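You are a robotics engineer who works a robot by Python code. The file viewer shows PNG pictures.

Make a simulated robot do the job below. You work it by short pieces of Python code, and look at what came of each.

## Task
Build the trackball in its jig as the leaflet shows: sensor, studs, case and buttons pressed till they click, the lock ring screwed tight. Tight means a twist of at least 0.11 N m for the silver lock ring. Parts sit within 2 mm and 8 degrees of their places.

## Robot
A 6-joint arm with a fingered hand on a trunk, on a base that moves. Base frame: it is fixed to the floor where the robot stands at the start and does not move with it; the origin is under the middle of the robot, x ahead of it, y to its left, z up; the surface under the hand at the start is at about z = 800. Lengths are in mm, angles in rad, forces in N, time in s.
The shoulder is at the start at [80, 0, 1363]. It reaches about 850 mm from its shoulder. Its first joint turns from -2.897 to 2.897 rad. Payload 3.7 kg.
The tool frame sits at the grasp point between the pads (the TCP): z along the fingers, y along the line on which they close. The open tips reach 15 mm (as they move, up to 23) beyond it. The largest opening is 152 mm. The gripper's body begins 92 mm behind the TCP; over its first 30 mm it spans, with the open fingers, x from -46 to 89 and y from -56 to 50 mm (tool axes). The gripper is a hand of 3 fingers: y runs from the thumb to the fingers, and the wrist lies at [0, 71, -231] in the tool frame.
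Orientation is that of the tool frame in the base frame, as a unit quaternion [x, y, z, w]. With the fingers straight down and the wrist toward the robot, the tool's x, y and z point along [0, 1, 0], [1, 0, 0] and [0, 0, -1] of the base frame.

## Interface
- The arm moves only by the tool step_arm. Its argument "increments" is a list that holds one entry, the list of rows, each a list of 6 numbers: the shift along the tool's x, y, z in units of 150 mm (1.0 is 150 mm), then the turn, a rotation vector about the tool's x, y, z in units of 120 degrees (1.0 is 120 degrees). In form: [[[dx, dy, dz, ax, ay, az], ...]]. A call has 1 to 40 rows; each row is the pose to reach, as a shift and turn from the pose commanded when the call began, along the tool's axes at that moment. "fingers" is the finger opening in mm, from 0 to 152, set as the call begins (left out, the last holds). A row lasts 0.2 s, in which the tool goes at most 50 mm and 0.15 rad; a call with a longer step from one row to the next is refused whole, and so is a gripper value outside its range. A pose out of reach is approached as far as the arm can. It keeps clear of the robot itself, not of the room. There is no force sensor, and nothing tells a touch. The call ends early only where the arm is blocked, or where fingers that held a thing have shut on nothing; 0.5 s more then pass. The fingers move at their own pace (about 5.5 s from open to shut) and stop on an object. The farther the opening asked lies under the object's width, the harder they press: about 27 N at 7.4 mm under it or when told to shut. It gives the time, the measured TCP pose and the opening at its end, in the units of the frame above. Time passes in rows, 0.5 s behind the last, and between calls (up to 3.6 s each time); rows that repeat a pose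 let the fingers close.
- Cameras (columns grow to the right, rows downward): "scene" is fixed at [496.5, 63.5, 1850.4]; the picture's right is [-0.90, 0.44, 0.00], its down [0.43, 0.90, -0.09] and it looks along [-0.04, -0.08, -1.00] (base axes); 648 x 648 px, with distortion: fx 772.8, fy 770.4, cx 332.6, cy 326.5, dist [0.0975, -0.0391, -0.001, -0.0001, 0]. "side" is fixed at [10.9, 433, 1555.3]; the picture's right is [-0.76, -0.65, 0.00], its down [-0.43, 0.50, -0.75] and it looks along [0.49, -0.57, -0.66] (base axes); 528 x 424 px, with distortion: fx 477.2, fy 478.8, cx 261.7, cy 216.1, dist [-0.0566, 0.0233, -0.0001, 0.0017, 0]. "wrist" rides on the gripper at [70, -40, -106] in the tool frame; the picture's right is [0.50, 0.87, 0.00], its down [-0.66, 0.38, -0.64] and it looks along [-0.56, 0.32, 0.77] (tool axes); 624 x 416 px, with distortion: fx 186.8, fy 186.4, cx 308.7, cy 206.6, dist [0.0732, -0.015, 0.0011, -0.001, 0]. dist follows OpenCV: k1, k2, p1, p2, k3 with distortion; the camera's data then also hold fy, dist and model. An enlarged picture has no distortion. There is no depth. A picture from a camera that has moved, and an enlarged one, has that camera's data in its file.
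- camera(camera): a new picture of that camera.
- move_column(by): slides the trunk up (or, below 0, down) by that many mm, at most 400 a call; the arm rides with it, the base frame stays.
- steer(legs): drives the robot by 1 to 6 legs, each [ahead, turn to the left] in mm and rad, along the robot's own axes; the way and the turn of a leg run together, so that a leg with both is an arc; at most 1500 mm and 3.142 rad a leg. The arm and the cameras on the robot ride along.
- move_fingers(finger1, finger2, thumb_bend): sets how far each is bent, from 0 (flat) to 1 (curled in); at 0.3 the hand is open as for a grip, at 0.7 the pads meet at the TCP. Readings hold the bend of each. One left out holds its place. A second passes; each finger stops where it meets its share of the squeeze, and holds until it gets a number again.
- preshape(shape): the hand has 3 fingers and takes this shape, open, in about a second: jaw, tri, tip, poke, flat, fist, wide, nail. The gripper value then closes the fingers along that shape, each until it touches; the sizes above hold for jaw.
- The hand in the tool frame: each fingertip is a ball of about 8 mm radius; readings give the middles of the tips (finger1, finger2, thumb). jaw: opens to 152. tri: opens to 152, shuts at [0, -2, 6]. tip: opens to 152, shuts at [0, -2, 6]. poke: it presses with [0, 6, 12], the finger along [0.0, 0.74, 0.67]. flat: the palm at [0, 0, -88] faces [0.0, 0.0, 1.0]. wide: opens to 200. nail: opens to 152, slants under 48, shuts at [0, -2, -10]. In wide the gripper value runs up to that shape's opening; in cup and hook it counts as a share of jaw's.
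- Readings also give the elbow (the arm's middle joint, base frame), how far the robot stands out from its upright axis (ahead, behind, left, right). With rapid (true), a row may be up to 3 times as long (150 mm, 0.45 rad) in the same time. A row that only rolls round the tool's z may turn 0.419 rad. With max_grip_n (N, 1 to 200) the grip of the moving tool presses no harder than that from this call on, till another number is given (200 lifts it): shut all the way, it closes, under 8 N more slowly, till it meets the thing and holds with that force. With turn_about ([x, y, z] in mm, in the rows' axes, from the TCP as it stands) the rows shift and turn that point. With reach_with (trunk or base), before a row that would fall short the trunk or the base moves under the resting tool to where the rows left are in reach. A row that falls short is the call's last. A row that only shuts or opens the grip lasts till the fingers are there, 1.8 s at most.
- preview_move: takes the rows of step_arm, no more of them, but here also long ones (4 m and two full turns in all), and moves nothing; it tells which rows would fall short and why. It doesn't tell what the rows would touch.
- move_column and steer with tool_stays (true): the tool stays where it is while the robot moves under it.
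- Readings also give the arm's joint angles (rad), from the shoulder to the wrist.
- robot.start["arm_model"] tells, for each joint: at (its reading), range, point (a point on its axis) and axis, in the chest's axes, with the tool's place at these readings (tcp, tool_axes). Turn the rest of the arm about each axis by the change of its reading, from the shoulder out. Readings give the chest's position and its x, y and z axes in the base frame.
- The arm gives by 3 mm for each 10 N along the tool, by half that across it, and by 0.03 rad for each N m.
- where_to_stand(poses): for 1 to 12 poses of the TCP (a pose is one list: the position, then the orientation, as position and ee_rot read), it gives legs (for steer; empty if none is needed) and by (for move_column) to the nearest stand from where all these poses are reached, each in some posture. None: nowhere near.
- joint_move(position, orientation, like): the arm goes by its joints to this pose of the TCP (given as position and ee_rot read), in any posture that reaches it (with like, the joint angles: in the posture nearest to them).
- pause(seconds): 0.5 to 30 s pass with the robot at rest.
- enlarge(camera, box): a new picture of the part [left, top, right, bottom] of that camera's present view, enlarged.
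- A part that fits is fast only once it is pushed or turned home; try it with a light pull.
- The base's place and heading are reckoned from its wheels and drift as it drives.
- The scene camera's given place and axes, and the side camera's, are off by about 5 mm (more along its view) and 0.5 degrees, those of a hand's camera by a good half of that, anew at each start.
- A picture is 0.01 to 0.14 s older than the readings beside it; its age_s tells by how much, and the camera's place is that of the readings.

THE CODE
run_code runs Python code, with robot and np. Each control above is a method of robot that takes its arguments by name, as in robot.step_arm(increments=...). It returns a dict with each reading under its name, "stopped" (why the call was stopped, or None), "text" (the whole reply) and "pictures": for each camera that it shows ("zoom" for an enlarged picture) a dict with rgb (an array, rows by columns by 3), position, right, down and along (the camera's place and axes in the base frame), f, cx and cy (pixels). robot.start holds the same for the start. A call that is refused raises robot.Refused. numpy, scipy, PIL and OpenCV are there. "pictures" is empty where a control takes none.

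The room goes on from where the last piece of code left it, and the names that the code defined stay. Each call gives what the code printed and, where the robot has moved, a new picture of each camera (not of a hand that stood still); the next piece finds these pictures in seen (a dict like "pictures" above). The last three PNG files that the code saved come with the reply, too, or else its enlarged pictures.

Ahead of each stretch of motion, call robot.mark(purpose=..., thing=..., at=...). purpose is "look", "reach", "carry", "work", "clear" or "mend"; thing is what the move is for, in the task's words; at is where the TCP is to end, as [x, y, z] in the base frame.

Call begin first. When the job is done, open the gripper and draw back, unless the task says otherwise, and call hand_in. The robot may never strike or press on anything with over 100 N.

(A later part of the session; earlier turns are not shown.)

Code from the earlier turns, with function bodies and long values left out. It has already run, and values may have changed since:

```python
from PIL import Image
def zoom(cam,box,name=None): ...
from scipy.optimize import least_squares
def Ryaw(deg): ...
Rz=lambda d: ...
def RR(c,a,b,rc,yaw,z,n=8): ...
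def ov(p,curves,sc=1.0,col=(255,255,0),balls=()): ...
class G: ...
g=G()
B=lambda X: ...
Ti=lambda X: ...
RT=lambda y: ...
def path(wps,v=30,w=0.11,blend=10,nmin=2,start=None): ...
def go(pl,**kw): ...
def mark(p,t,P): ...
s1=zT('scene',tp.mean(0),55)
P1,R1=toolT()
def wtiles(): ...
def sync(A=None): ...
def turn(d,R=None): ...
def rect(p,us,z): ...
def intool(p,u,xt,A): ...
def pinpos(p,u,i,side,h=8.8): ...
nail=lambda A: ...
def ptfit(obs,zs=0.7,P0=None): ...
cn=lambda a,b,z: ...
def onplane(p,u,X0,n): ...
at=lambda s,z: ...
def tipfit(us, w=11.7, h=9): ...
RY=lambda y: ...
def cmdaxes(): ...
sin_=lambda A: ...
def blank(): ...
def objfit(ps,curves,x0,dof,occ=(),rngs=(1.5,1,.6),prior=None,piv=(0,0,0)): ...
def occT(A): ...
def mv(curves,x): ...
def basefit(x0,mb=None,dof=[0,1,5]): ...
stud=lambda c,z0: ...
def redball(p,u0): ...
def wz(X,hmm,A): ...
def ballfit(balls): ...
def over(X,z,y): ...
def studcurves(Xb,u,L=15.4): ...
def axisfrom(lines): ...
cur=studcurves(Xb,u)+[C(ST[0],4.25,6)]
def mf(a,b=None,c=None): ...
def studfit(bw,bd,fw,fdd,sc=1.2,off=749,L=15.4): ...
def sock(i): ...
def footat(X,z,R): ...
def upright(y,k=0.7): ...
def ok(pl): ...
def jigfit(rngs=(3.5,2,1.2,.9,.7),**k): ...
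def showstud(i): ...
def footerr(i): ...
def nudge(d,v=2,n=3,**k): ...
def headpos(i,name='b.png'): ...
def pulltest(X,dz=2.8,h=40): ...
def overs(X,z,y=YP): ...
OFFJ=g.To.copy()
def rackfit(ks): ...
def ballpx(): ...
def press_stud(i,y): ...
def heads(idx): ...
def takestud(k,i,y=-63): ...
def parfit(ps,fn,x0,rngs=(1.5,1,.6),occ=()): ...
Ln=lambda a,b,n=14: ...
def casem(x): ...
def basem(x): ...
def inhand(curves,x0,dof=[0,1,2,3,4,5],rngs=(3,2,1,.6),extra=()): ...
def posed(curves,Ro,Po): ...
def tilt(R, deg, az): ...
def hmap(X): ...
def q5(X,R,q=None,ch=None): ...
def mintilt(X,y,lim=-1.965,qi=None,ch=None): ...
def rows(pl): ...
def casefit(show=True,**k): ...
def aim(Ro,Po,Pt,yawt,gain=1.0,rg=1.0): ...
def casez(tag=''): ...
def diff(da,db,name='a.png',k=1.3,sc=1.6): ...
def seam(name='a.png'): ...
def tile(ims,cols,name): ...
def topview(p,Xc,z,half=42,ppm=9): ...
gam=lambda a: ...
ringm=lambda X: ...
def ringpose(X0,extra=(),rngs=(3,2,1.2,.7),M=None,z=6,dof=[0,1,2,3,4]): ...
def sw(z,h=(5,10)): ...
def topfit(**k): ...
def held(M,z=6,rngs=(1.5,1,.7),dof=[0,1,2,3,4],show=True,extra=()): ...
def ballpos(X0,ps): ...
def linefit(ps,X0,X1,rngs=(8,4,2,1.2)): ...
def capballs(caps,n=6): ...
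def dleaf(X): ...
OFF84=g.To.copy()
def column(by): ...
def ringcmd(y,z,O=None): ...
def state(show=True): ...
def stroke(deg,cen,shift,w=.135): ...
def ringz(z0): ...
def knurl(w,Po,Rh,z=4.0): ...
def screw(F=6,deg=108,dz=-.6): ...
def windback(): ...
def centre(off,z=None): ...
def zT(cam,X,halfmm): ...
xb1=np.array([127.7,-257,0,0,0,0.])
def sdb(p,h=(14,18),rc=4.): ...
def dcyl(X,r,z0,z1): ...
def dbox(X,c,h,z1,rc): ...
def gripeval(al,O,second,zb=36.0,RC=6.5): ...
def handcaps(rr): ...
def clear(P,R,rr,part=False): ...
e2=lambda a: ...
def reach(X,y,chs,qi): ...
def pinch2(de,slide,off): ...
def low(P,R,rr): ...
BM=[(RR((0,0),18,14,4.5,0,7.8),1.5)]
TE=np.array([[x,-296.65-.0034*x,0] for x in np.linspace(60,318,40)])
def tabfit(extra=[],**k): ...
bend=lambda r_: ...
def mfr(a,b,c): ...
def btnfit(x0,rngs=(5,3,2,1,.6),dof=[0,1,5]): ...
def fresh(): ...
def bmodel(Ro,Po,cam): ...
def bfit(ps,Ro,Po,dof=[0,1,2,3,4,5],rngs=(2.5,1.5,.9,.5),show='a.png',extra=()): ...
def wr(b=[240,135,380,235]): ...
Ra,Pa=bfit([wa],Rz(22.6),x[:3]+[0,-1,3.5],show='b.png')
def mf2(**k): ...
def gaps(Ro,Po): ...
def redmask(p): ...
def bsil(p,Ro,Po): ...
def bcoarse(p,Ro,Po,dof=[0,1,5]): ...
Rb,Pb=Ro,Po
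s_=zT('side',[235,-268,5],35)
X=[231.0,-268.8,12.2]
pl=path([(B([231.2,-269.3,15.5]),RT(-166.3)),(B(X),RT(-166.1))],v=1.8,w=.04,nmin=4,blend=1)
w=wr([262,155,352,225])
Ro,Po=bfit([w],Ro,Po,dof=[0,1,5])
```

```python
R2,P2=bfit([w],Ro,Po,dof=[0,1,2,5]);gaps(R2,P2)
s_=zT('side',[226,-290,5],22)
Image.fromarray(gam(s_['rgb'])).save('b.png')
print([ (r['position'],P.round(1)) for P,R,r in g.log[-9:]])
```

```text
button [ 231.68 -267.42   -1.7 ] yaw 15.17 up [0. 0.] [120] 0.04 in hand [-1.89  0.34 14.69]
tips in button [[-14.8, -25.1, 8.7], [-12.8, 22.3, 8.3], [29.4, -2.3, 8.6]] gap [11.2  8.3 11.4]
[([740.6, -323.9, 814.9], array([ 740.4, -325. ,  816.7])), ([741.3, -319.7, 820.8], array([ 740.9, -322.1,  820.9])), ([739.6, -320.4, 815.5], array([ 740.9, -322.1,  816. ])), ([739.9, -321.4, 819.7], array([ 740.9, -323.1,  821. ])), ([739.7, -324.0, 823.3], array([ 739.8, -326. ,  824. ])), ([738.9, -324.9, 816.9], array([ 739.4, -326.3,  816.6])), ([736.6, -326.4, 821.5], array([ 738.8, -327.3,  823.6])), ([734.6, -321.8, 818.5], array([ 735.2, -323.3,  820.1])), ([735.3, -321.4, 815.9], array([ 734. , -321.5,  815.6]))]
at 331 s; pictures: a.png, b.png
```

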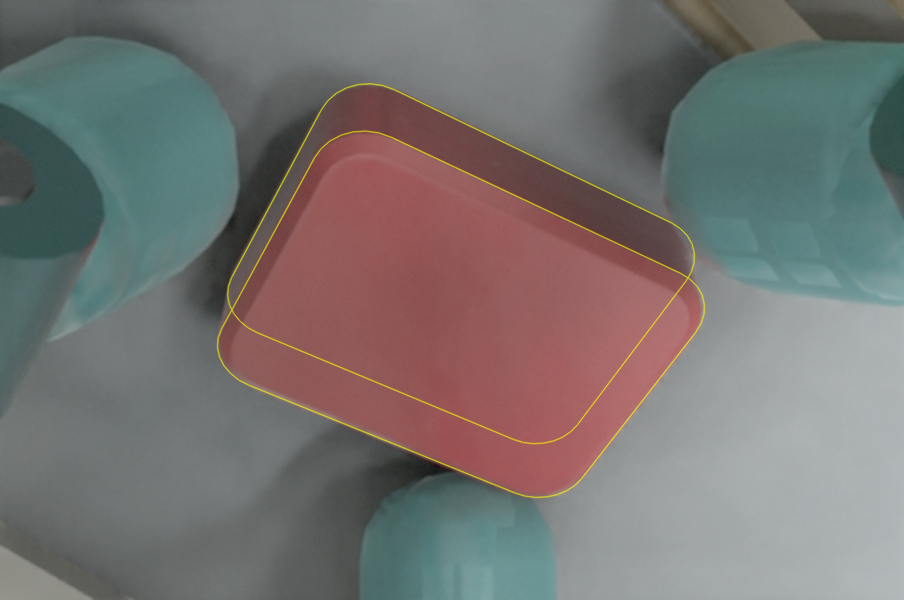

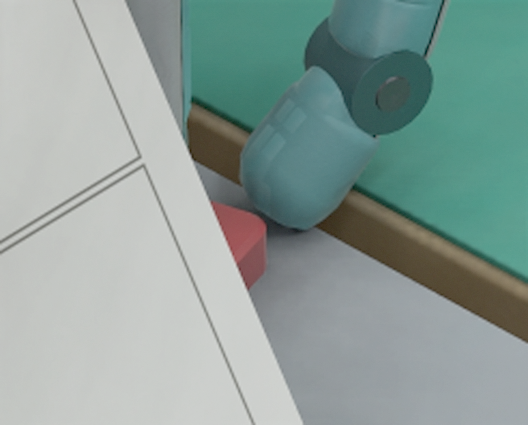

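```python
mark('reach','red button',g.P+g.TR@np.array([0,.3,-2.5]))
Pn=g.P+g.TR@np.array([0,.3,-2.5])
go([(Pn,g.R)]*3,fingers=24,max_grip_n=5)
A=tabfit(init=[232,-268.5,14])
w=wr([262,155,352,225])
Ro,Po=bcoarse(w,Ro,np.array([232,-268,0.]))
Ro,Po=bfit([w],Ro,Po,dof=[0,1,2,5]);gaps(Ro,Po)
s_=zT('side',[226,-290,5],22)
Image.fromarray(gam(s_['rgb'])).save('b.png')
```

```text
t 331.6 stopped None | T pos [ 232.27 -268.36   12.29] yaw -166.46 | meas-cmd [1.27 0.09 2.59] [ 0.19 -0.31 -0.35] 
   w 32.7 [0.62, 0.62, 0.61] [[21.1, 12.4, 4.9], [-20.5, 11.3, 5.7], [0.6, -23.8, 6.0]] q [0.672, 0.897, 0.0, 0.442, 0.654, -0.955, 1.984] chest [165.4, -0.2, 1324.8]
hand [ 233.03 -268.9    13.6 ] yaw -166.38 zaxis(deg) [0.26 0.2 ] | -cmd [ 2.03 -0.4   3.9 ] -read [ 0.76 -0.54  1.31] [-0.    0.03 -0.12] n 38 med 0.08
button [ 232.49 -268.14   -1.42] yaw 15.92 up [0. 0.] [85] 0.04 in hand [-0.83  0.43 15.02]
tips in button [[-12.9, -21.5, 10.0], [-10.1, 20.1, 9.3], [24.1, -2.4, 9.1]] gap [7.5 6.1 6.1]
at 332 s; pictures: scene, wrist, side, a.png, b.png
```

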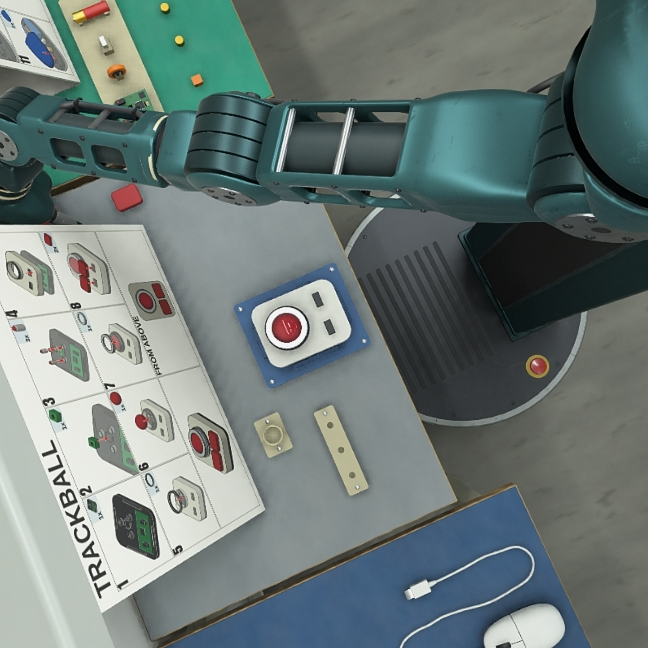

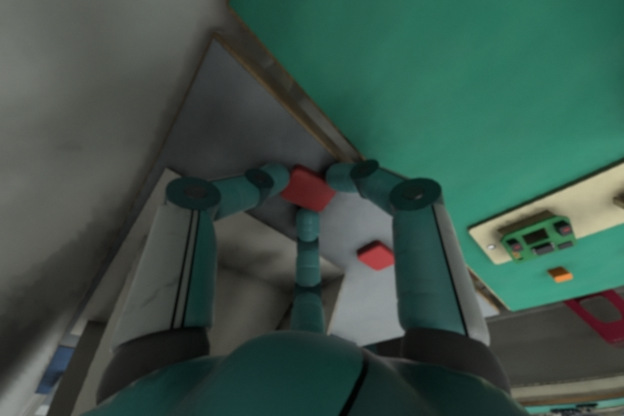

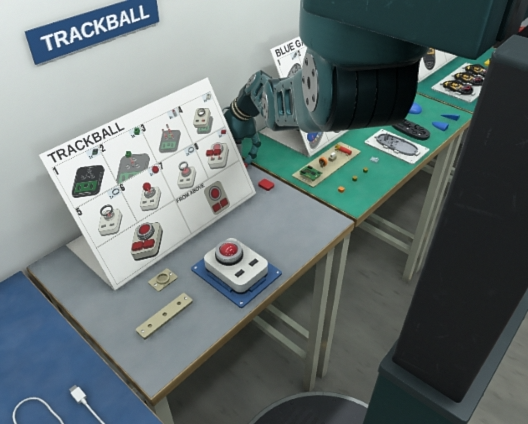

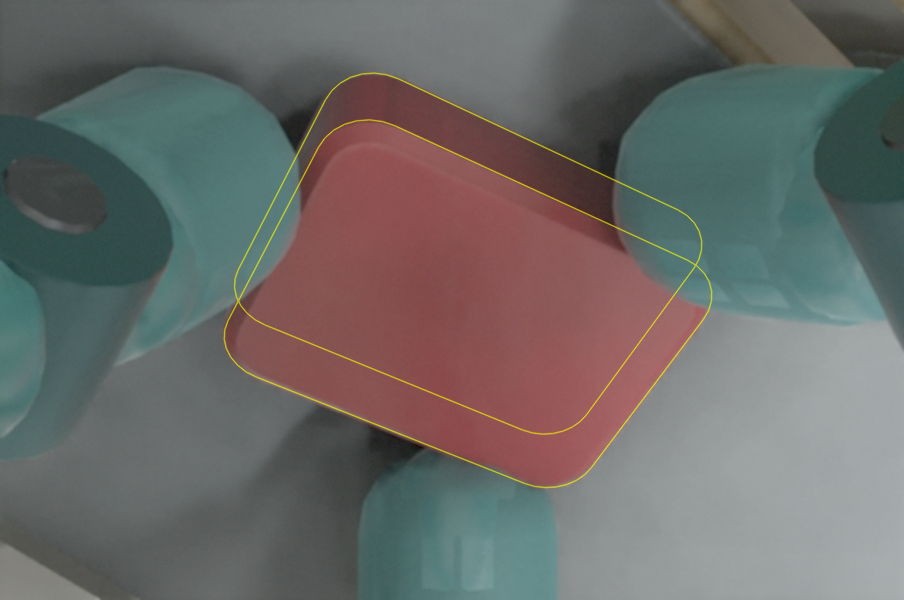

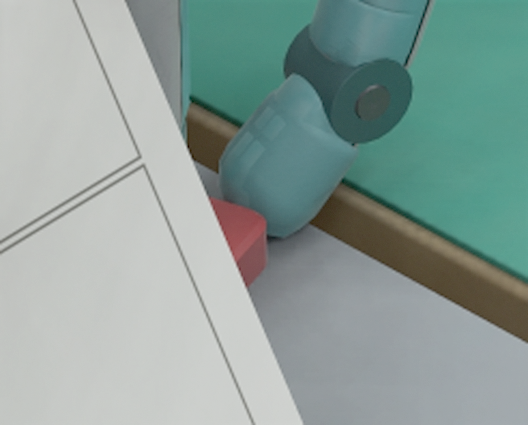

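```python
mark('carry','red button',B([-52,-20,52]))
g.O0=g.O
pl=path([(B([231.3,-268.8,15]),g.R),(B([231,-273,21]),g.R)],v=3,nmin=5,blend=2)
go(ok(pl))
A=tabfit(init=[232,-273,22])
w=wr([262,155,352,225])
Ro,Po=A[0]@g.O[0],A[1]+A[0]@g.O[1]
Ro,Po=bcoarse(w,Ro,Po)
Ro,Po=bfit([w],Ro,Po);gaps(Ro,Po)
s_=zT('side',[226,-290,10],22)
Image.fromarray(gam(s_['rgb'])).save('b.png')
```

```text
t 333.1 stopped None | T pos [ 232.39 -271.66   20.19] yaw -166.45 | meas-cmd [ 1.44  1.29 -0.81] [ 0.09 -0.07 -0.35] 
   w 31.7 [0.63, 0.62, 0.62] [[20.4, 11.7, 5.1], [-19.2, 11.9, 6.0], [-0.1, -22.6, 5.7]] q [0.679, 0.876, 0.0, 0.52, 0.63, -1.007, 2.023] chest [168.6, -1.5, 1324.4]
hand [ 232.99 -273.74   22.24] yaw -166.33 zaxis(deg) [0.04 0.1 ] | -cmd [ 1.99 -0.74  1.24] -read [ 0.6  -2.08  2.05] [ 0.01  0.03 -0.07] n 53 med 0.1
button [ 232.06 -273.65    7.43] yaw 15.46 up [-0.97  0.49] [77] 0.04 in hand [-0.28  0.9  14.81]
tips in button [[-11.3, -20.5, 9.6], [-10.3, 19.1, 9.2], [23.6, -1.0, 8.8]] gap [6.5 5.1 5.6]
at 333 s; pictures: scene, wrist, side, a.png, b.png
```

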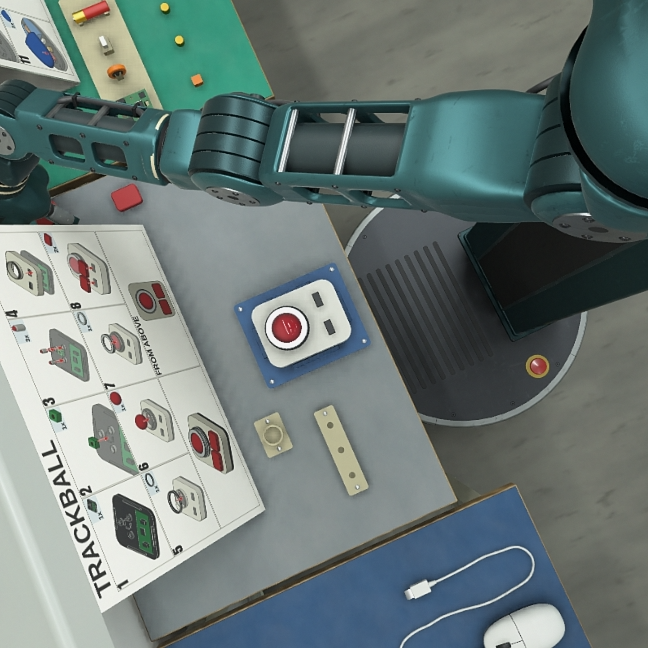

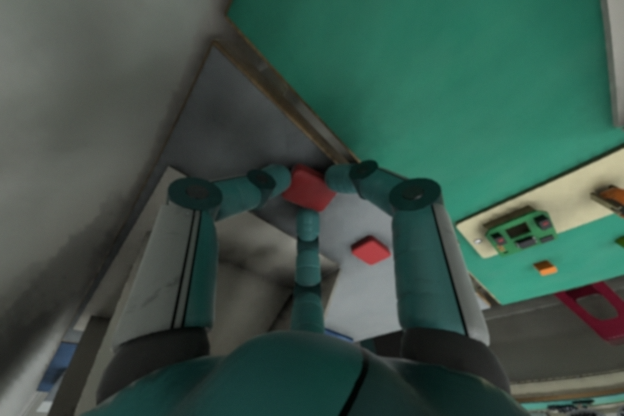

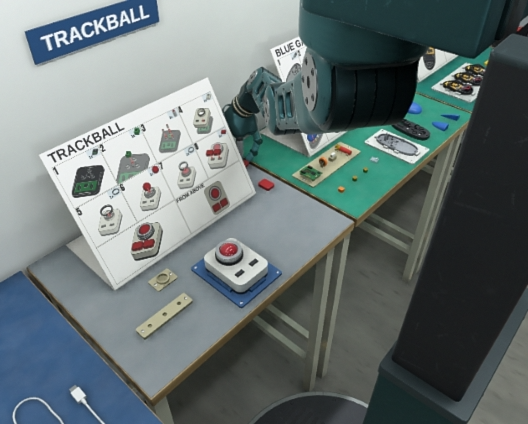

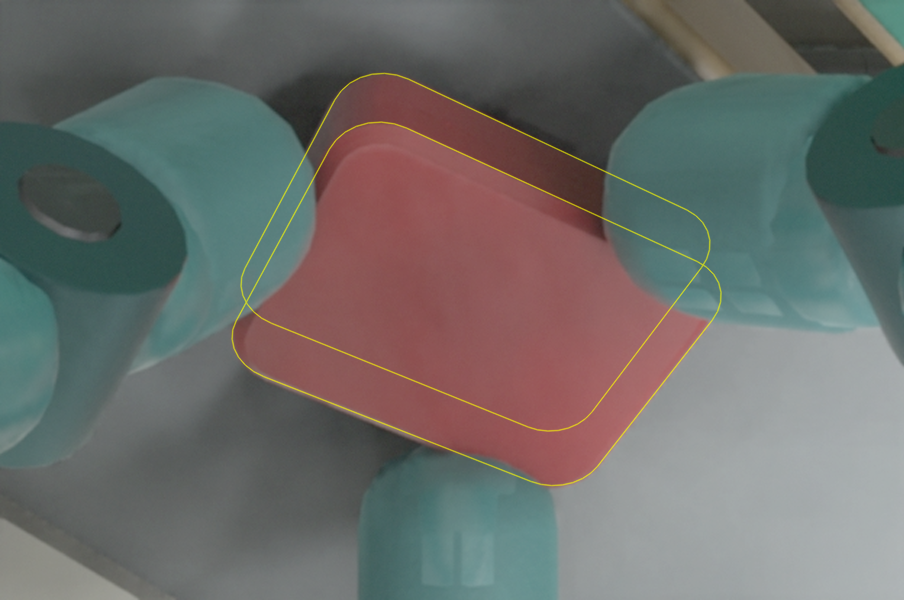

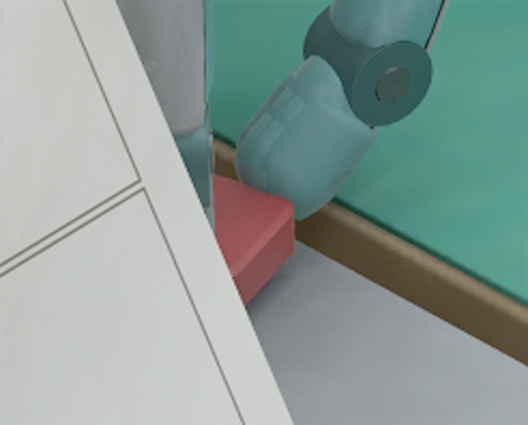

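```python
print(g.To,OFFJ,OFF84,g.cx)
W=[([222,-286,30],-165),([185,-288,36],-155),([128,-288,42],-148),([72,-262,50],-140)]
pl=path([(B(X),RT(y)) for X,y in W],v=16,w=.09,blend=8)
for P,R in pl: print(Ti(P).round(0),clear(Ti(P),g.TR.T@R,[23,23,23],True))
print(robot.preview_move(increments=rows(pl))['text'][:200])
for y in(-88,-92,-96):
    print(y,reach([-52,-20,50],y,range(1320,1481,10),[0.5,0.1,0,1.5,0,-1.9,1.0]),reach([-52,-20,66],y,range(1320,1481,10),[0.5,0.1,0,1.5,0,-1.9,1.0]))
print(reach([72,-262,50],-140,range(1320,1481,10),g.last['joint angles']))
```

```text
[513.02 -44.41 803.41] [510.87 -40.43 800.79] [509.95 -42.71 802.3 ] [-0.04 -0.41  0.    0.    0.   -0.72]
[ 228. -277.   24.] [80, 15, 59, 86, 26, 12, 17]
[ 220. -284.   29.] [86, 17, 57, 90, 34, 19, 23]
[ 206. -287.   33.] [89, 20, 50, 88, 40, 22, 33]
[ 191. -288.   35.] [91, 26, 43, 87, 46, 22, 44]
[ 176. -288.   37.] [88, 36, 39, 86, 54, 25, 57]
[ 161. -288.   39.] [86, 42, 35, 88, 62, 30, 70]
[ 146. -288.   40.] [85, 50, 31, 91, 72, 37, 84]
[ 131. -287.   42.] [84, 56, 27, 94, 82, 45, 97]
[ 117. -283.   44.] [82, 59, 22, 88, 90, 52, 110]
[ 103. -276.   46.] [80, 64, 21, 82, 98, 59, 122]
[  89. -270.   48.] [79, 71, 26, 79, 107, 67, 135]
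[  77. -264.   49.] [81, 78, 35, 77, 115, 75, 146]
[  72. -262.   50.] [82, 82, 39, 77, 119, 79, 150]
every row is in reach
fingertips at the last pose, as now bent (base frame): [[578.0, -331.0, 848.0], [554.0, -299.0, 847.0], [593.0, -294.0, 847.0]]
-88 (1440, 1480) (1460, 1480)
-92 (1430, 1480) (1450, 1480)
-96 (1420, 1480) (1440, 1480)
(1320, 1480)
at 333 s; pictures: scene, wrist, side
```

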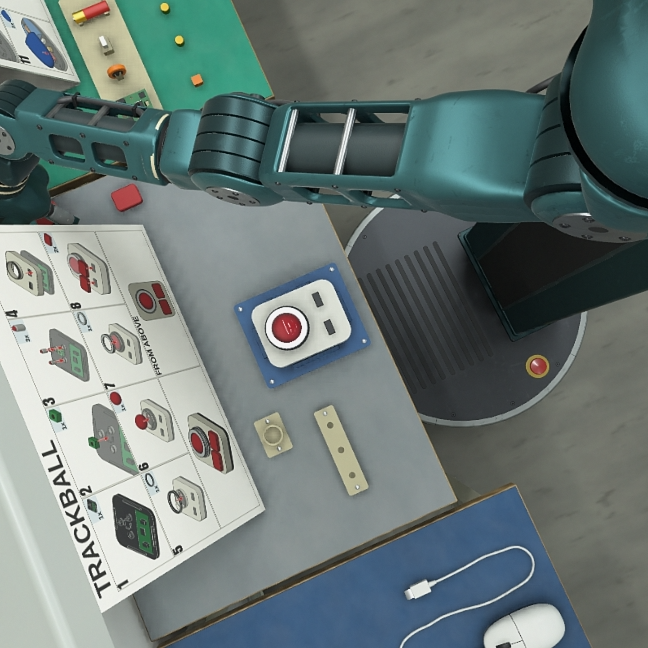

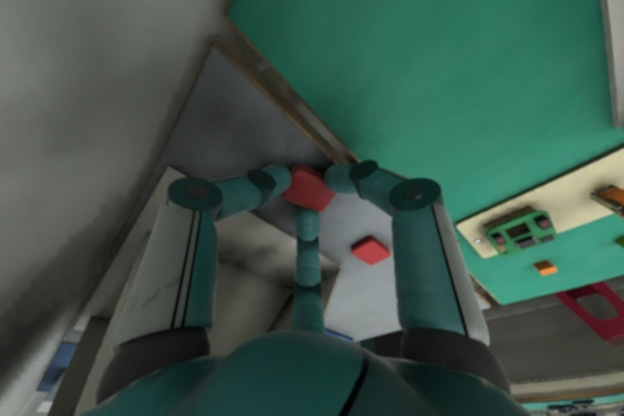

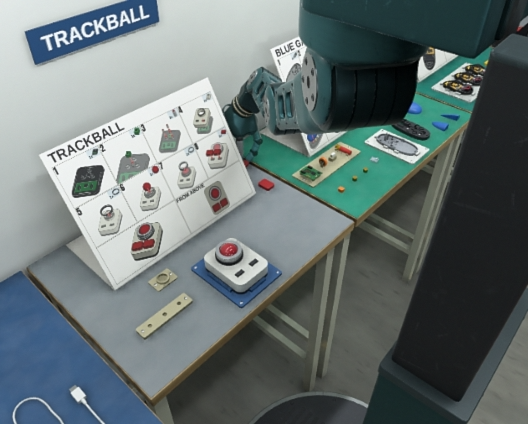

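```python
W=[([222,-286,29],-165),([185,-288,32],-155),([128,-288,36],-148),([66,-256,38],-138)]
pl=path([(B(X),RT(y)) for X,y in W],v=18,w=.09,blend=8)
print(min(clear(Ti(P),g.TR.T@R,[23,23,23]) for P,R in pl))
go(ok(pl))
def heldb(dof=[0,1,2,3,4,5],ps=(),show='a.png',extra=()):
    A=g.A;w=wr([262,155,352,225]);g.w=w
    Ro,Po=A[0]@g.O[0],A[1]+A[0]@g.O[1]
    Ro,Po=bfit([w]+list(ps),Ro,Po,dof=dof,show=show,extra=extra,rngs=(2,1.3,.9,.5));gaps(Ro,Po);return Ro,Po
g.A=(g.TR.T@g.R,Ti(g.P))
Ro,Po=heldb()
```

```text
12
t 334.1 stopped stopped in row 4: the held thing left the tool; the commanded pose is now the measured one | T pos [ 197.5  -283.54   30.69] yaw -158.36 | meas-cmd [130.4  -32.35  -7.31] [  0.06  -0.41 -20.36] 
   w 24.5 [0.65, 0.65, 0.63] [[17.2, 10.0, 5.0], [-15.5, 9.4, 6.2], [-0.2, -20.4, 6.0]] q [0.745, 0.777, 0.0, 0.766, 0.648, -1.241, 1.934] chest [168.1, -1.4, 1324.4]
time: 334.1
position: [700.0, -335.0, 834.1]
ee_rot: [0.817, -0.577, 0.003, -0.002]
width: 24.5
shape: jaw
bend: [0.65, 0.65, 0.63]
fingertips: [[17.2, 10.0, 5.0], [-15.5, 9.4, 6.2], [-0.2, -20.4, 6.0]]
joint angles: [0.745, 0.777, 0.0, 0.766, 0.648, -1.241, 1.934]
elbow: [441.0, -181.1, 1107.5]
joints allow a turn about the tool's z of: [0.873, -0.349]
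trunk travel left (down, up): [-685.0, 155.0]
robot x, y, heading: [167.7, -1.1, -0.008]
stands out: [619.0, 268.0, 304.0, 413.0]
chest position: [168.1, -1.4, 1324.4]
chest axes: [[1.0, -0.0028, 0.0005], [0.0028, 1.0, 0.0], [-0.0005, 0.0, 1.0]]
stopped in row 4: the held thing left the tool; the commanded pose is now the measured one
Traceback (most recent call last):
  File "code197", line 4, in <module>
    go(ok(pl))
    ~~^^^^^^^^
  File "code14", line 53, in go
    if r['stopped']: print(r['text']); raise RuntimeError('stopped')
                                       ^^^^^^^^^^^^^^^^^^^^^^^^^^^^^
RuntimeError: stopped
at 334 s; pictures: scene, wrist, side
```

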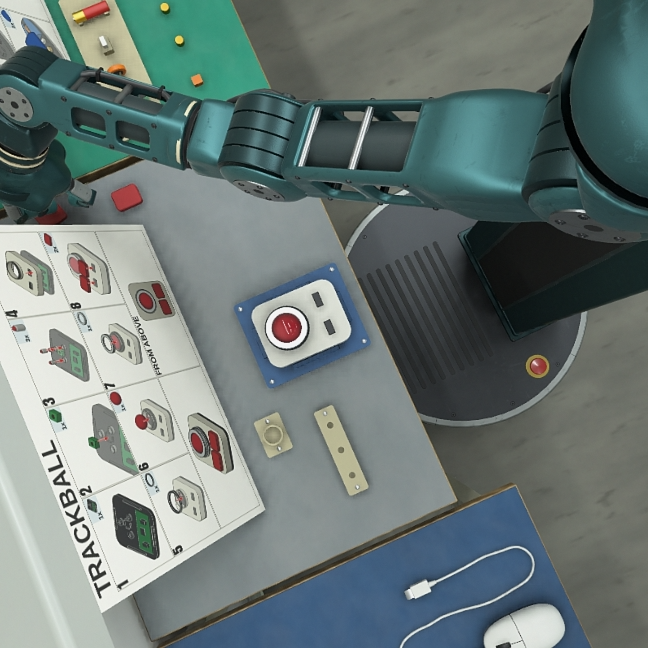

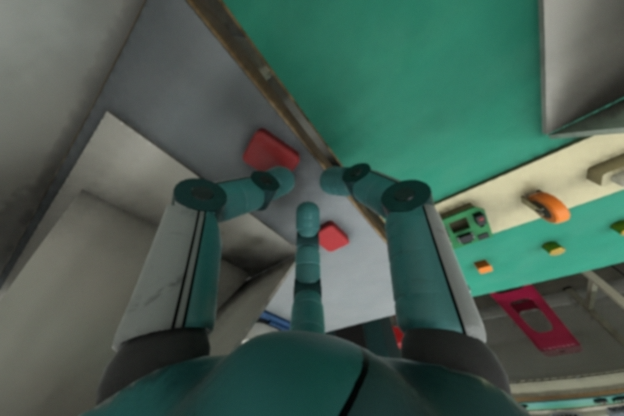

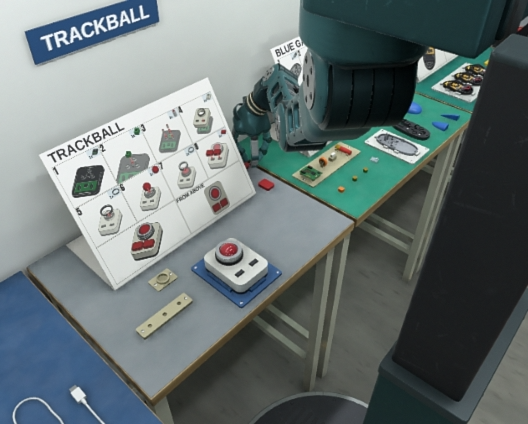

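```python
g.R=cmdaxes();g.P=np.array(g.last['position'])
A=tabfit()
w=wr([225,110,325,190]);s_=zT('scene',[228,-280,5],35)
Ro,Po=bcoarse(w,Rz(15),np.array([228,-279,0.]))
Ro,Po=bfit([w],Ro,Po,dof=[0,1,5]);gaps(Ro,Po)
R2,P2=bfit([w],Ro,Po,dof=[0,1,2,5],show=None)
xb2=(Ro,Po)
print(TE[0],TE[-1])
ov(s_,[np.array(RR((0,0),18,14,4.5,0,z))@Ro.T+Po for z in(0,7.8)]).save('b.png')
Image.fromarray(gam(zoom('wrist',[240,150,380,245])['rgb'])).save('c.png')
```

```text
hand [ 199.62 -285.5    32.59] yaw -158.46 zaxis(deg) [0.27 0.03] | -cmd [ 2.12 -1.96  1.89] -read [ 2.12 -1.96  1.89] [ 0.02  0.14 -0.29] n 88 med 0.13
button [ 230.01 -274.01    0.  ] yaw 14.89 up [0. 0.] [117] 0.03 in hand [  0.43 -32.34  32.74]
tips in button [[-40.2, -21.5, 27.6], [-43.4, 11.0, 26.3], [-12.1, -0.7, 26.7]] gap [24.8 25.5 -5.9]
button [ 229.93 -273.79   -0.57] yaw 14.98 up [0. 0.] [117] 0.04 in hand [  0.19 -32.34  33.31]
[  60.   -296.85    0.  ] [ 318.   -297.73    0.  ]
at 334 s; pictures: scene, wrist, side, a.png, b.png, c.png
```

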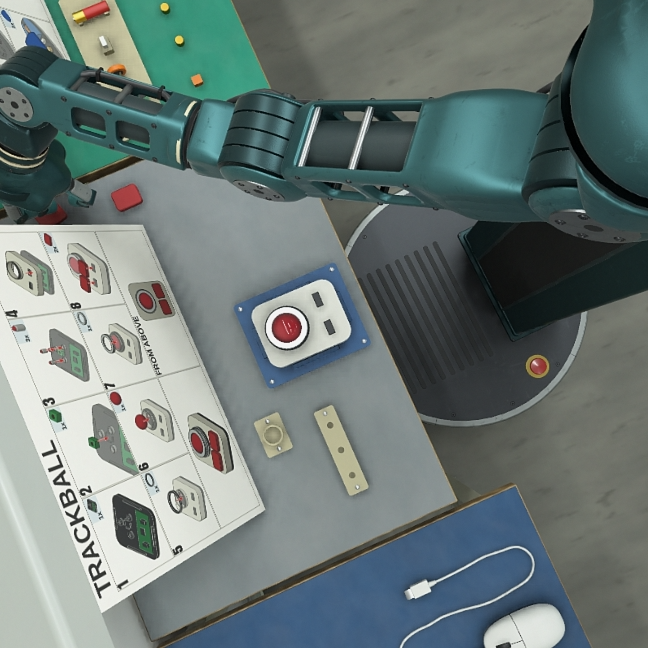

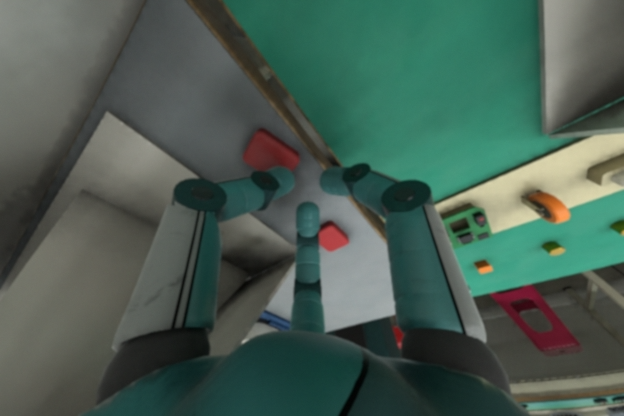

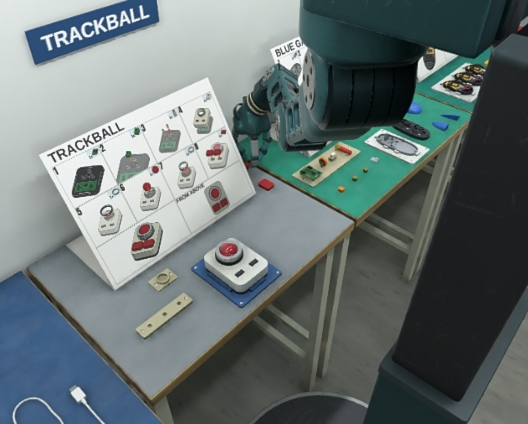

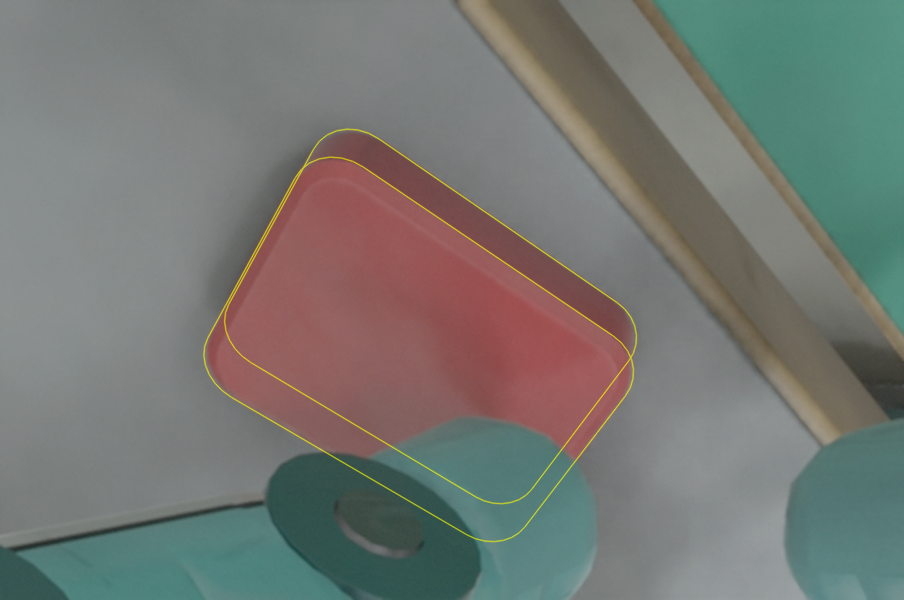

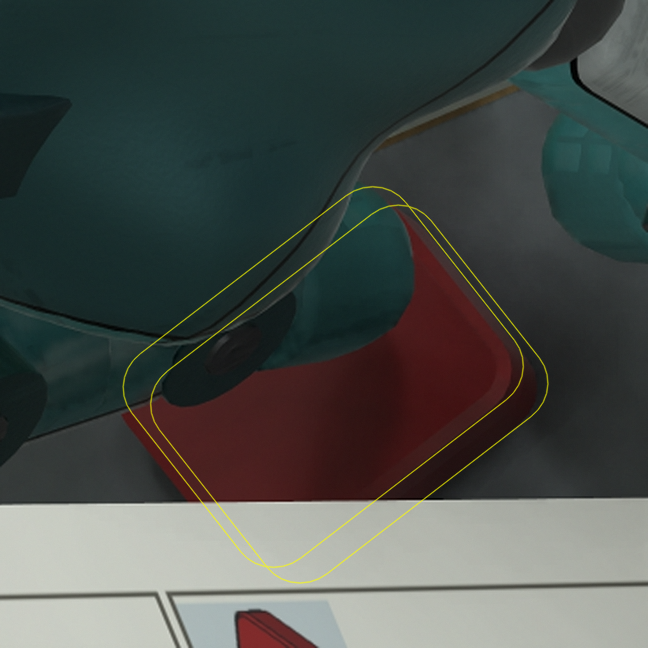

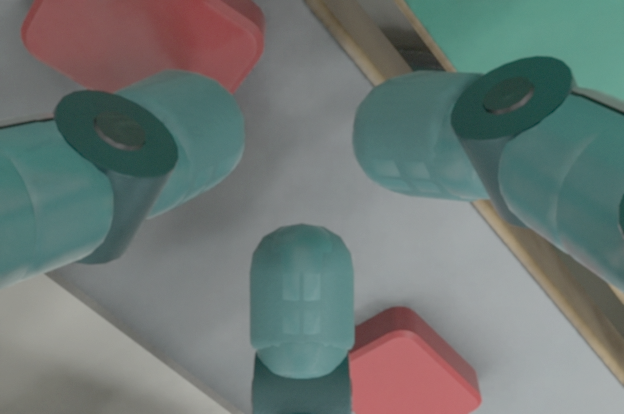

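```python
print(xb1,BM if np.size(BM)<20 else '')
s1=zT('side',[127.7,-257,5],24);s2=zT('scene',[127.7,-257,5],26)
def cur(Ro,Po,zs=7.8,zt=9,ins=1.2):return [np.array(RR((0,0),18-i,14-i,max(4.5-i,.5),0,z))@Ro.T+Po for z,i in((0,0),(zs,0),(zt,ins))]
R1,P1=Rz(0),np.array([127.7,-257,0])
Ra,Pa=bfit([s1],R1,P1,dof=[0,1,5],show=None);Rb,Pb=bfit([s2],R1,P1,dof=[0,1,5],show=None)
G=lambda p:{**p,'rgb':gam(p['rgb'])}
tile([ov(G(s1),cur(Ra,Pa),1.4),ov(G(s2),cur(Rb,Pb),.92),ov(G(s1),[],1.4),ov(G(s2),[],.92)],2,'a.png')
ov(G(w),cur(*xb2),2).save('b.png')
```

```text
Traceback (most recent call last):
  File "code199", line 1, in <module>
    print(xb1,BM if np.size(BM)<20 else '')
                    ~~~~~~~^^^^
ValueError: setting an array element with a sequence. The requested array has an inhomogeneous shape after 2 dimensions. The detected shape was (1, 2) + inhomogeneous part.
at 334 s; pictures: none, as the robot has not moved
```

```python
print(xb1)
s1=zT('side',[127.7,-257,5],24);s2=zT('scene',[127.7,-257,5],26)
def cur(Ro,Po,zs=7.8,zt=9,ins=1.2):return [np.array(RR((0,0),18-i,14-i,max(4.5-i,.5),0,z))@Ro.T+Po for z,i in((0,0),(zs,0),(zt,ins))]
R1,P1=Rz(0),np.array([127.7,-257,0])
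Ra,Pa=bfit([s1],R1,P1,dof=[0,1,5],show=None);Rb,Pb=bfit([s2],R1,P1,dof=[0,1,5],show=None)
G_=lambda p:{**p,'rgb':gam(p['rgb'])}
tile([ov(G_(s1),cur(Ra,Pa),1.4),ov(G_(s2),cur(Rb,Pb),.92),ov(G_(s1),[],1.4),ov(G_(s2),[],.92)],2,'a.png')
ov(G_(w),cur(*xb2),2).save('b.png')
```

```text
[ 127.7 -257.     0.     0.     0.     0. ]
button [ 127.52 -256.91    0.  ] yaw 1.13 up [0. 0.] [174] 0.06 in hand [-53.11  56.71  32.25]
button [ 127.91 -256.94    0.  ] yaw 1.15 up [0. 0.] [153] 0.02 in hand [-52.94  56.37  32.25]
at 334 s; pictures: a.png, b.png
```

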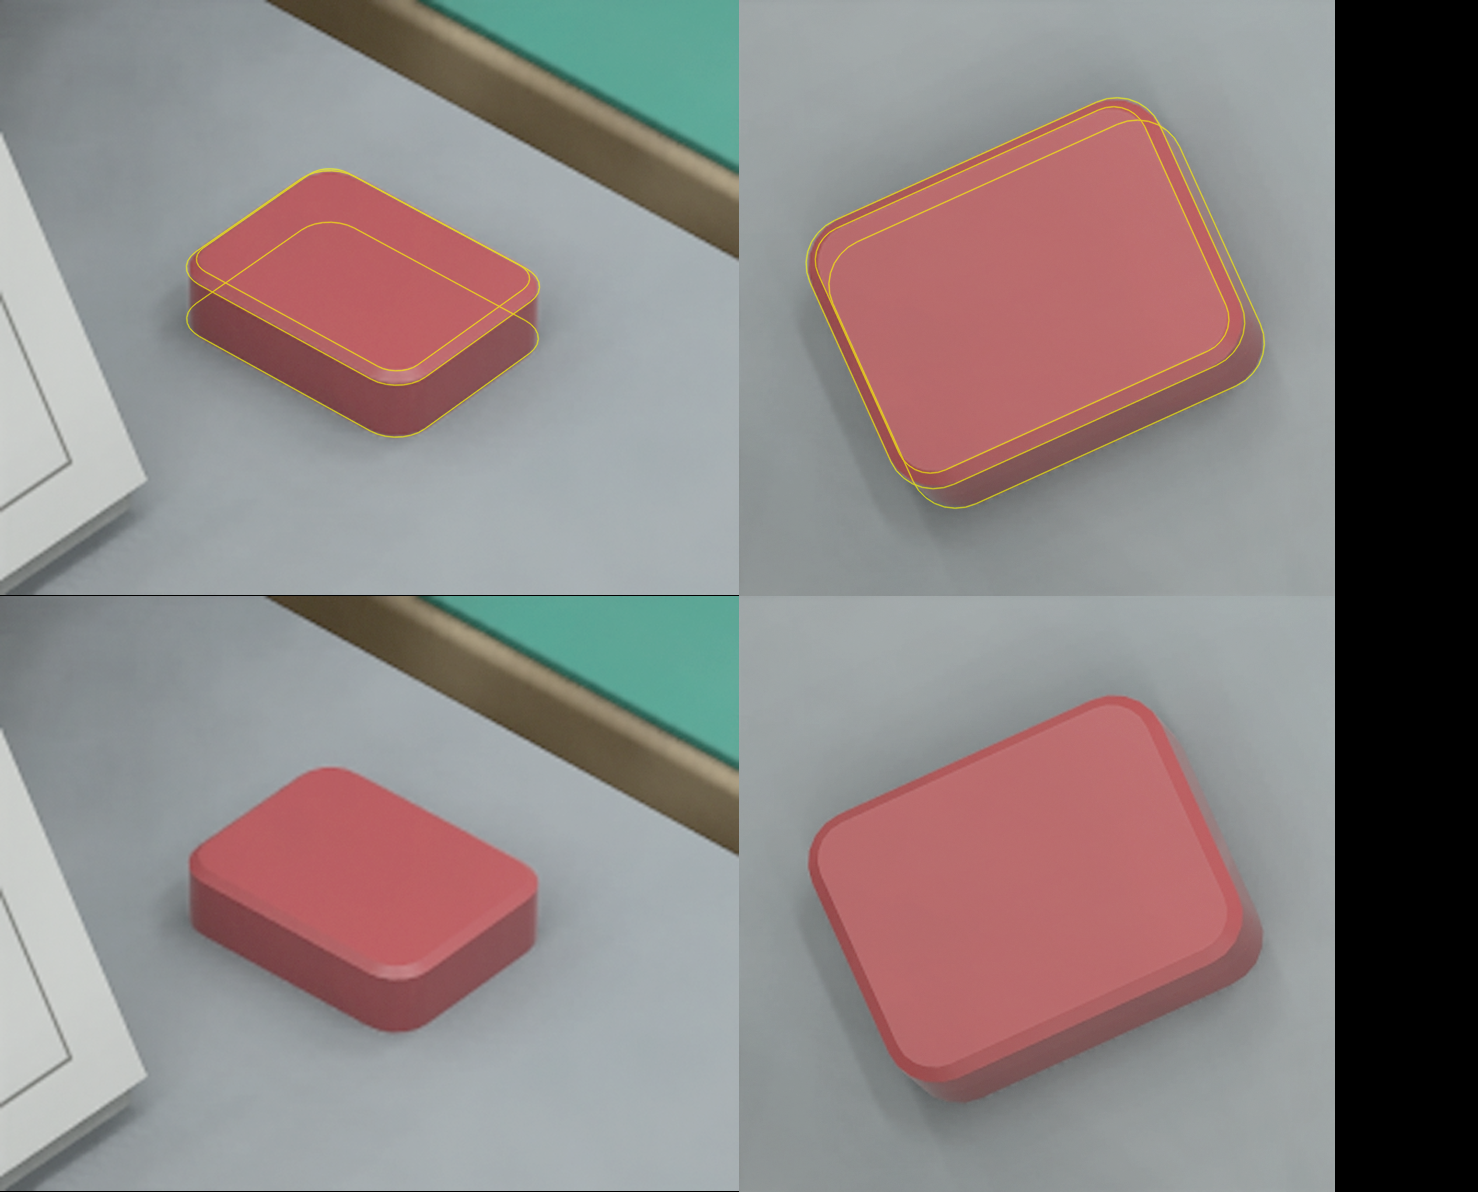

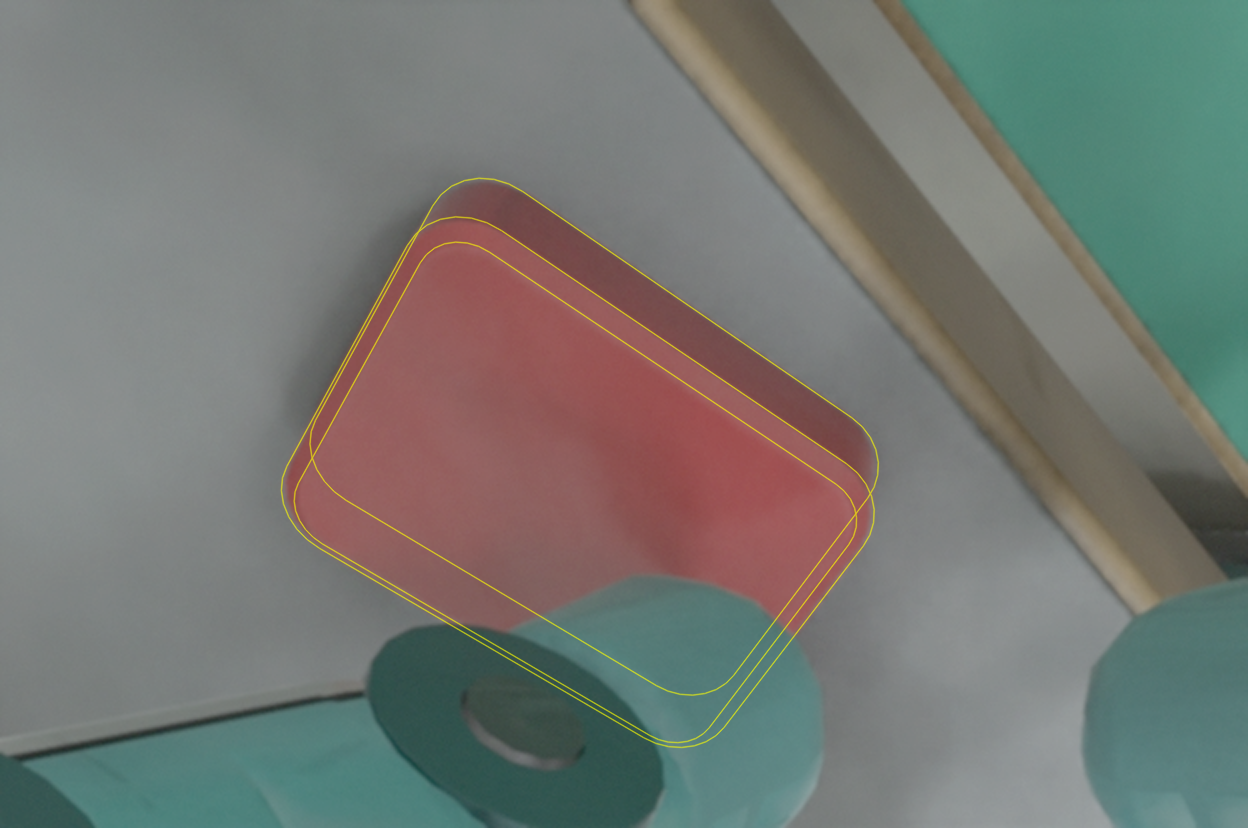

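```python
from scipy.optimize import fsolve
def contact(th,O,rc,RC=6.2):
    # button frame (long axis x); th = thumb azimuth; order f1,f2,thumb
    o=[]
    for a in np.radians([th+240,th+120,th]):
        e=np.array([np.cos(a),np.sin(a)]);lo,hi=0,70
        for _ in range(30):
            m=(lo+hi)/2
            if sdb((np.array(O)+m*e)[None],(18,14),rc)[0][0]<RC:lo=m
            else:hi=m
        t=np.array(O)+m*e;n=sdb(t[None],(18,14),rc)[1][0];o.append((m,e,t,n,t-RC*n))
    return o
def needed(o,F):
    M=[];b=np.zeros(3);cr=lambda a,b:a[0]*b[1]-a[1]*b[0]
    for (m,e,t,n,c),f in zip(o,F):
        l=np.array([-e[1],e[0]]);M.append([l[0],l[1],cr(c,l)]);b-=f*np.array([e[0],e[1],cr(c,e)])
    L=np.linalg.solve(np.array(M).T,b)
    return [np.degrees(np.arctan2(cr(n,f*e+l*np.array([-e[1],e[0]])),n@(f*e+l*np.array([-e[1],e[0]])))) for (m,e,t,n,c),f,l in zip(o,F,L)]
def span(o):
    a=np.sort([np.degrees(np.arctan2(x[3][1],x[3][0])) for x in o]);return 180-np.diff(np.r_[a,a[0]+360]).max()
for th in range(0,-95,-5):
    s=''
    for rc in(4.5,.01):
        O=least_squares(lambda O:np.diff([x[0] for x in contact(th,O,rc)]),[.1,.1],diff_step=1e-2).x;o=contact(th,O,rc)
        s+=f' | O {O.round(1)} r {o[0][0]:.1f} eq {np.round(needed(o,[1,1,1]))} sh {np.round(needed(o,[.5,.5,1]))} span {span(o):.0f}'
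    print(th,s)
```

```text
0  | O [ 0.9 -0. ] r 23.3 eq [-30.  30.  -0.] sh [-60.  60.  -0.] span 0 | O [ 0.9 -0. ] r 23.3 eq [-30.  30.  -0.] sh [-60.  60.  -0.] span 0
-5  | O [ 0.9 -1. ] r 23.4 eq [-37.  23.  -7.] sh [-66.  54.  -6.] span 0 | O [ 0.9 -1. ] r 23.4 eq [-37.  23.  -7.] sh [-66.  54.  -6.] span 0
-10  | O [ 0.9 -2. ] r 23.7 eq [-38.  17. -13.] sh [-68.  47. -12.] span 4 | O [ 0.9 -2.1] r 23.7 eq [-43.  17. -13.] sh [-73.  47. -12.] span 0
-15  | O [ 1. -3.] r 24.0 eq [-35.  12. -18.] sh [-65.  41. -17.] span 13 | O [ 0.9 -3.1] r 24.1 eq [-49.  11. -19.] sh [-79.  41. -18.] span 0
-20  | O [ 1.  -3.8] r 24.3 eq [-30.   7.  -9.] sh [-60.  38.  -8.] span 23 | O [ 0.9 -4.2] r 24.8 eq [-54.   4. -26.] sh [-83.  35. -23.] span 1
-25  | O [ 0.6 -4.3] r 24.6 eq [-22.   4.   2.] sh [-51.  35.   3.] span 34 | O [ 0.8 -5.2] r 25.5 eq [-39.   1. -10.] sh [-68.  32.  -8.] span 20
-30  | O [ 0.  -4.4] r 24.6 eq [-13.  -0.  13.] sh [-42.  31.  14.] span 47 | O [ 0.  -5.6] r 25.8 eq [-16.  -0.  16.] sh [-45.  31.  17.] span 44
-35  | O [-0.6 -4.3] r 24.6 eq [-2. -4. 22.] sh [-31.  28.  23.] span 34 | O [-0.8 -5.2] r 25.5 eq [10. -1. 39.] sh [-18.  30.  38.] span 20
-40  | O [-1.  -3.8] r 24.3 eq [ 9. -7. 30.] sh [-20.  24.  30.] span 23 | O [-0.9 -4.2] r 24.8 eq [26. -4. 54.] sh [-2. 27. 54.] span 1
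-45  | O [-1. -3.] r 24.0 eq [ 18. -12.  35.] sh [-10.  20.  35.] span 13 | O [-0.9 -3.1] r 24.1 eq [ 19. -11.  49.] sh [-8. 21. 49.] span 0
-50  | O [-0.9 -2. ] r 23.7 eq [ 13. -17.  38.] sh [-15.  15.  39.] span 4 | O [-0.9 -2.1] r 23.7 eq [ 13. -17.  43.] sh [-14.  15.  44.] span 0
-55  | O [-0.9 -1. ] r 23.4 eq [  7. -23.  37.] sh [-21.   9.  38.] span 0 | O [-0.9 -1. ] r 23.4 eq [  7. -23.  37.] sh [-21.   9.  38.] span 0
-60  | O [-0.9 -0. ] r 23.3 eq [ -0. -30.  30.] sh [-28.   2.  31.] span 0 | O [-0.9 -0. ] r 23.3 eq [ -0. -30.  30.] sh [-28.   2.  31.] span 0
-65  | O [-0.9  1. ] r 23.4 eq [ -7. -37.  23.] sh [-35.  -5.  25.] span 0 | O [-0.9  1. ] r 23.4 eq [ -7. -37.  23.] sh [-35.  -5.  25.] span 0
-70  | O [-0.9  2. ] r 23.7 eq [-13. -38.  17.] sh [-41.  -6.  19.] span 4 | O [-0.9  2.1] r 23.7 eq [-13. -43.  17.] sh [-41. -11.  19.] span 0
-75  | O [-1.  3.] r 24.0 eq [-18. -35.  12.] sh [-47.  -4.  14.] span 13 | O [-0.9  3.1] r 24.1 eq [-19. -49.  11.] sh [-48. -18.  13.] span 0
-80  | O [-1.   3.8] r 24.3 eq [ -9. -30.   7.] sh [-37.   1.   9.] span 23 | O [-0.9  4.2] r 24.8 eq [-26. -54.   4.] sh [-54. -23.   7.] span 1
-85  | O [-0.6  4.3] r 24.6 eq [  2. -22.   4.] sh [-27.   8.   5.] span 34 | O [-0.8  5.2] r 25.5 eq [-10. -39.   1.] sh [-39.  -8.   3.] span 20
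-90  | O [-0.   4.4] r 24.6 eq [ 13. -13.  -0.] sh [-17.  17.  -0.] span 47 | O [-0.   5.6] r 25.8 eq [ 16. -16.  -0.] sh [-14.  14.  -0.] span 44
at 334 s; pictures: none, as the robot has not moved
```

```python
Ro,Po=xb2
Xg=Po+Ro@np.array([3.5,0,0]);print(Xg, Ti([735,-325,815.3]))
X=np.array([Xg[0]-1.6,Xg[1]+.3,12.0])
mark('mend','red button',B(X))
pl=path([(B([226,-275,31]),RT(-164)),(B([X[0],X[1],25]),RT(-165.1)),(B(X),RT(-165.1))],v=7,w=.05,blend=3)
for P,R in pl: print(Ti(P).round(0),clear(Ti(P)+[1.6,0,2],g.TR.T@R,[30,30,30],True))
go(ok(pl),fingers=44)
A=tabfit(init=[Xg[0],Xg[1],14.5])
w=wr([262,155,352,225])
Ro,Po=bcoarse(w,*xb2)
Ro,Po=bfit([w],Ro,Po,dof=[0,1,2,5]);gaps(Ro,Po)
s_=zT('side',[226,-290,5],22)
Image.fromarray(gam(s_['rgb'])).save('b.png')
```

```text
[ 233.4  -273.11    0.  ] [ 232.11 -272.27   11.89]
[ 200. -283.   31.] [85, 16, 43, 83, 38, 17, 37]
[ 206. -281.   31.] [83, 13, 45, 82, 34, 16, 32]
[ 212. -279.   31.] [81, 10, 47, 82, 31, 14, 26]
[ 219. -277.   31.] [79, 8, 50, 82, 28, 12, 21]
[ 225. -275.   30.] [78, 8, 53, 82, 25, 10, 16]
[ 230. -274.   27.] [77, 11, 57, 82, 23, 8, 12]
[ 232. -273.   21.] [77, 14, 60, 84, 22, 8, 11]
[ 232. -273.   15.] [78, 16, 62, 85, 23, 9, 11]
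[ 232. -273.   12.] [78, 16, 63, 85, 23, 10, 11]
t 336.2 stopped None | T pos [ 232.13 -272.77   10.99] yaw -165.08 | meas-cmd [ 0.34  0.03 -1.01] [ 0.09 -0.07  0.02] 
   w 43.4 [0.59, 0.59, 0.59] [[25.5, 16.0, 6.2], [-26.4, 14.5, 5.5], [-0.6, -29.6, 5.5]] q [0.681, 0.974, 0.0, 0.276, 0.702, -0.908, 1.887] chest [168.5, -1.5, 1324.4]
hand [ 231.68 -271.22   12.76] yaw -164.97 zaxis(deg) [0.03 0.1 ] | -cmd [-0.12  1.59  0.76] -read [-0.45  1.55  1.76] [ 0.    0.03 -0.1 ] n 42 med 0.12
button [ 227.54 -270.79   -2.29] yaw 14.8 up [0. 0.] [122] 0.05 in hand [-1.47  3.9  15.05]
tips in button [[-12.0, -27.0, 8.8], [-10.7, 24.9, 9.6], [33.5, -0.8, 9.6]] gap [13.  10.9 15.5]
at 336 s; pictures: scene, wrist, side, a.png, b.png
```

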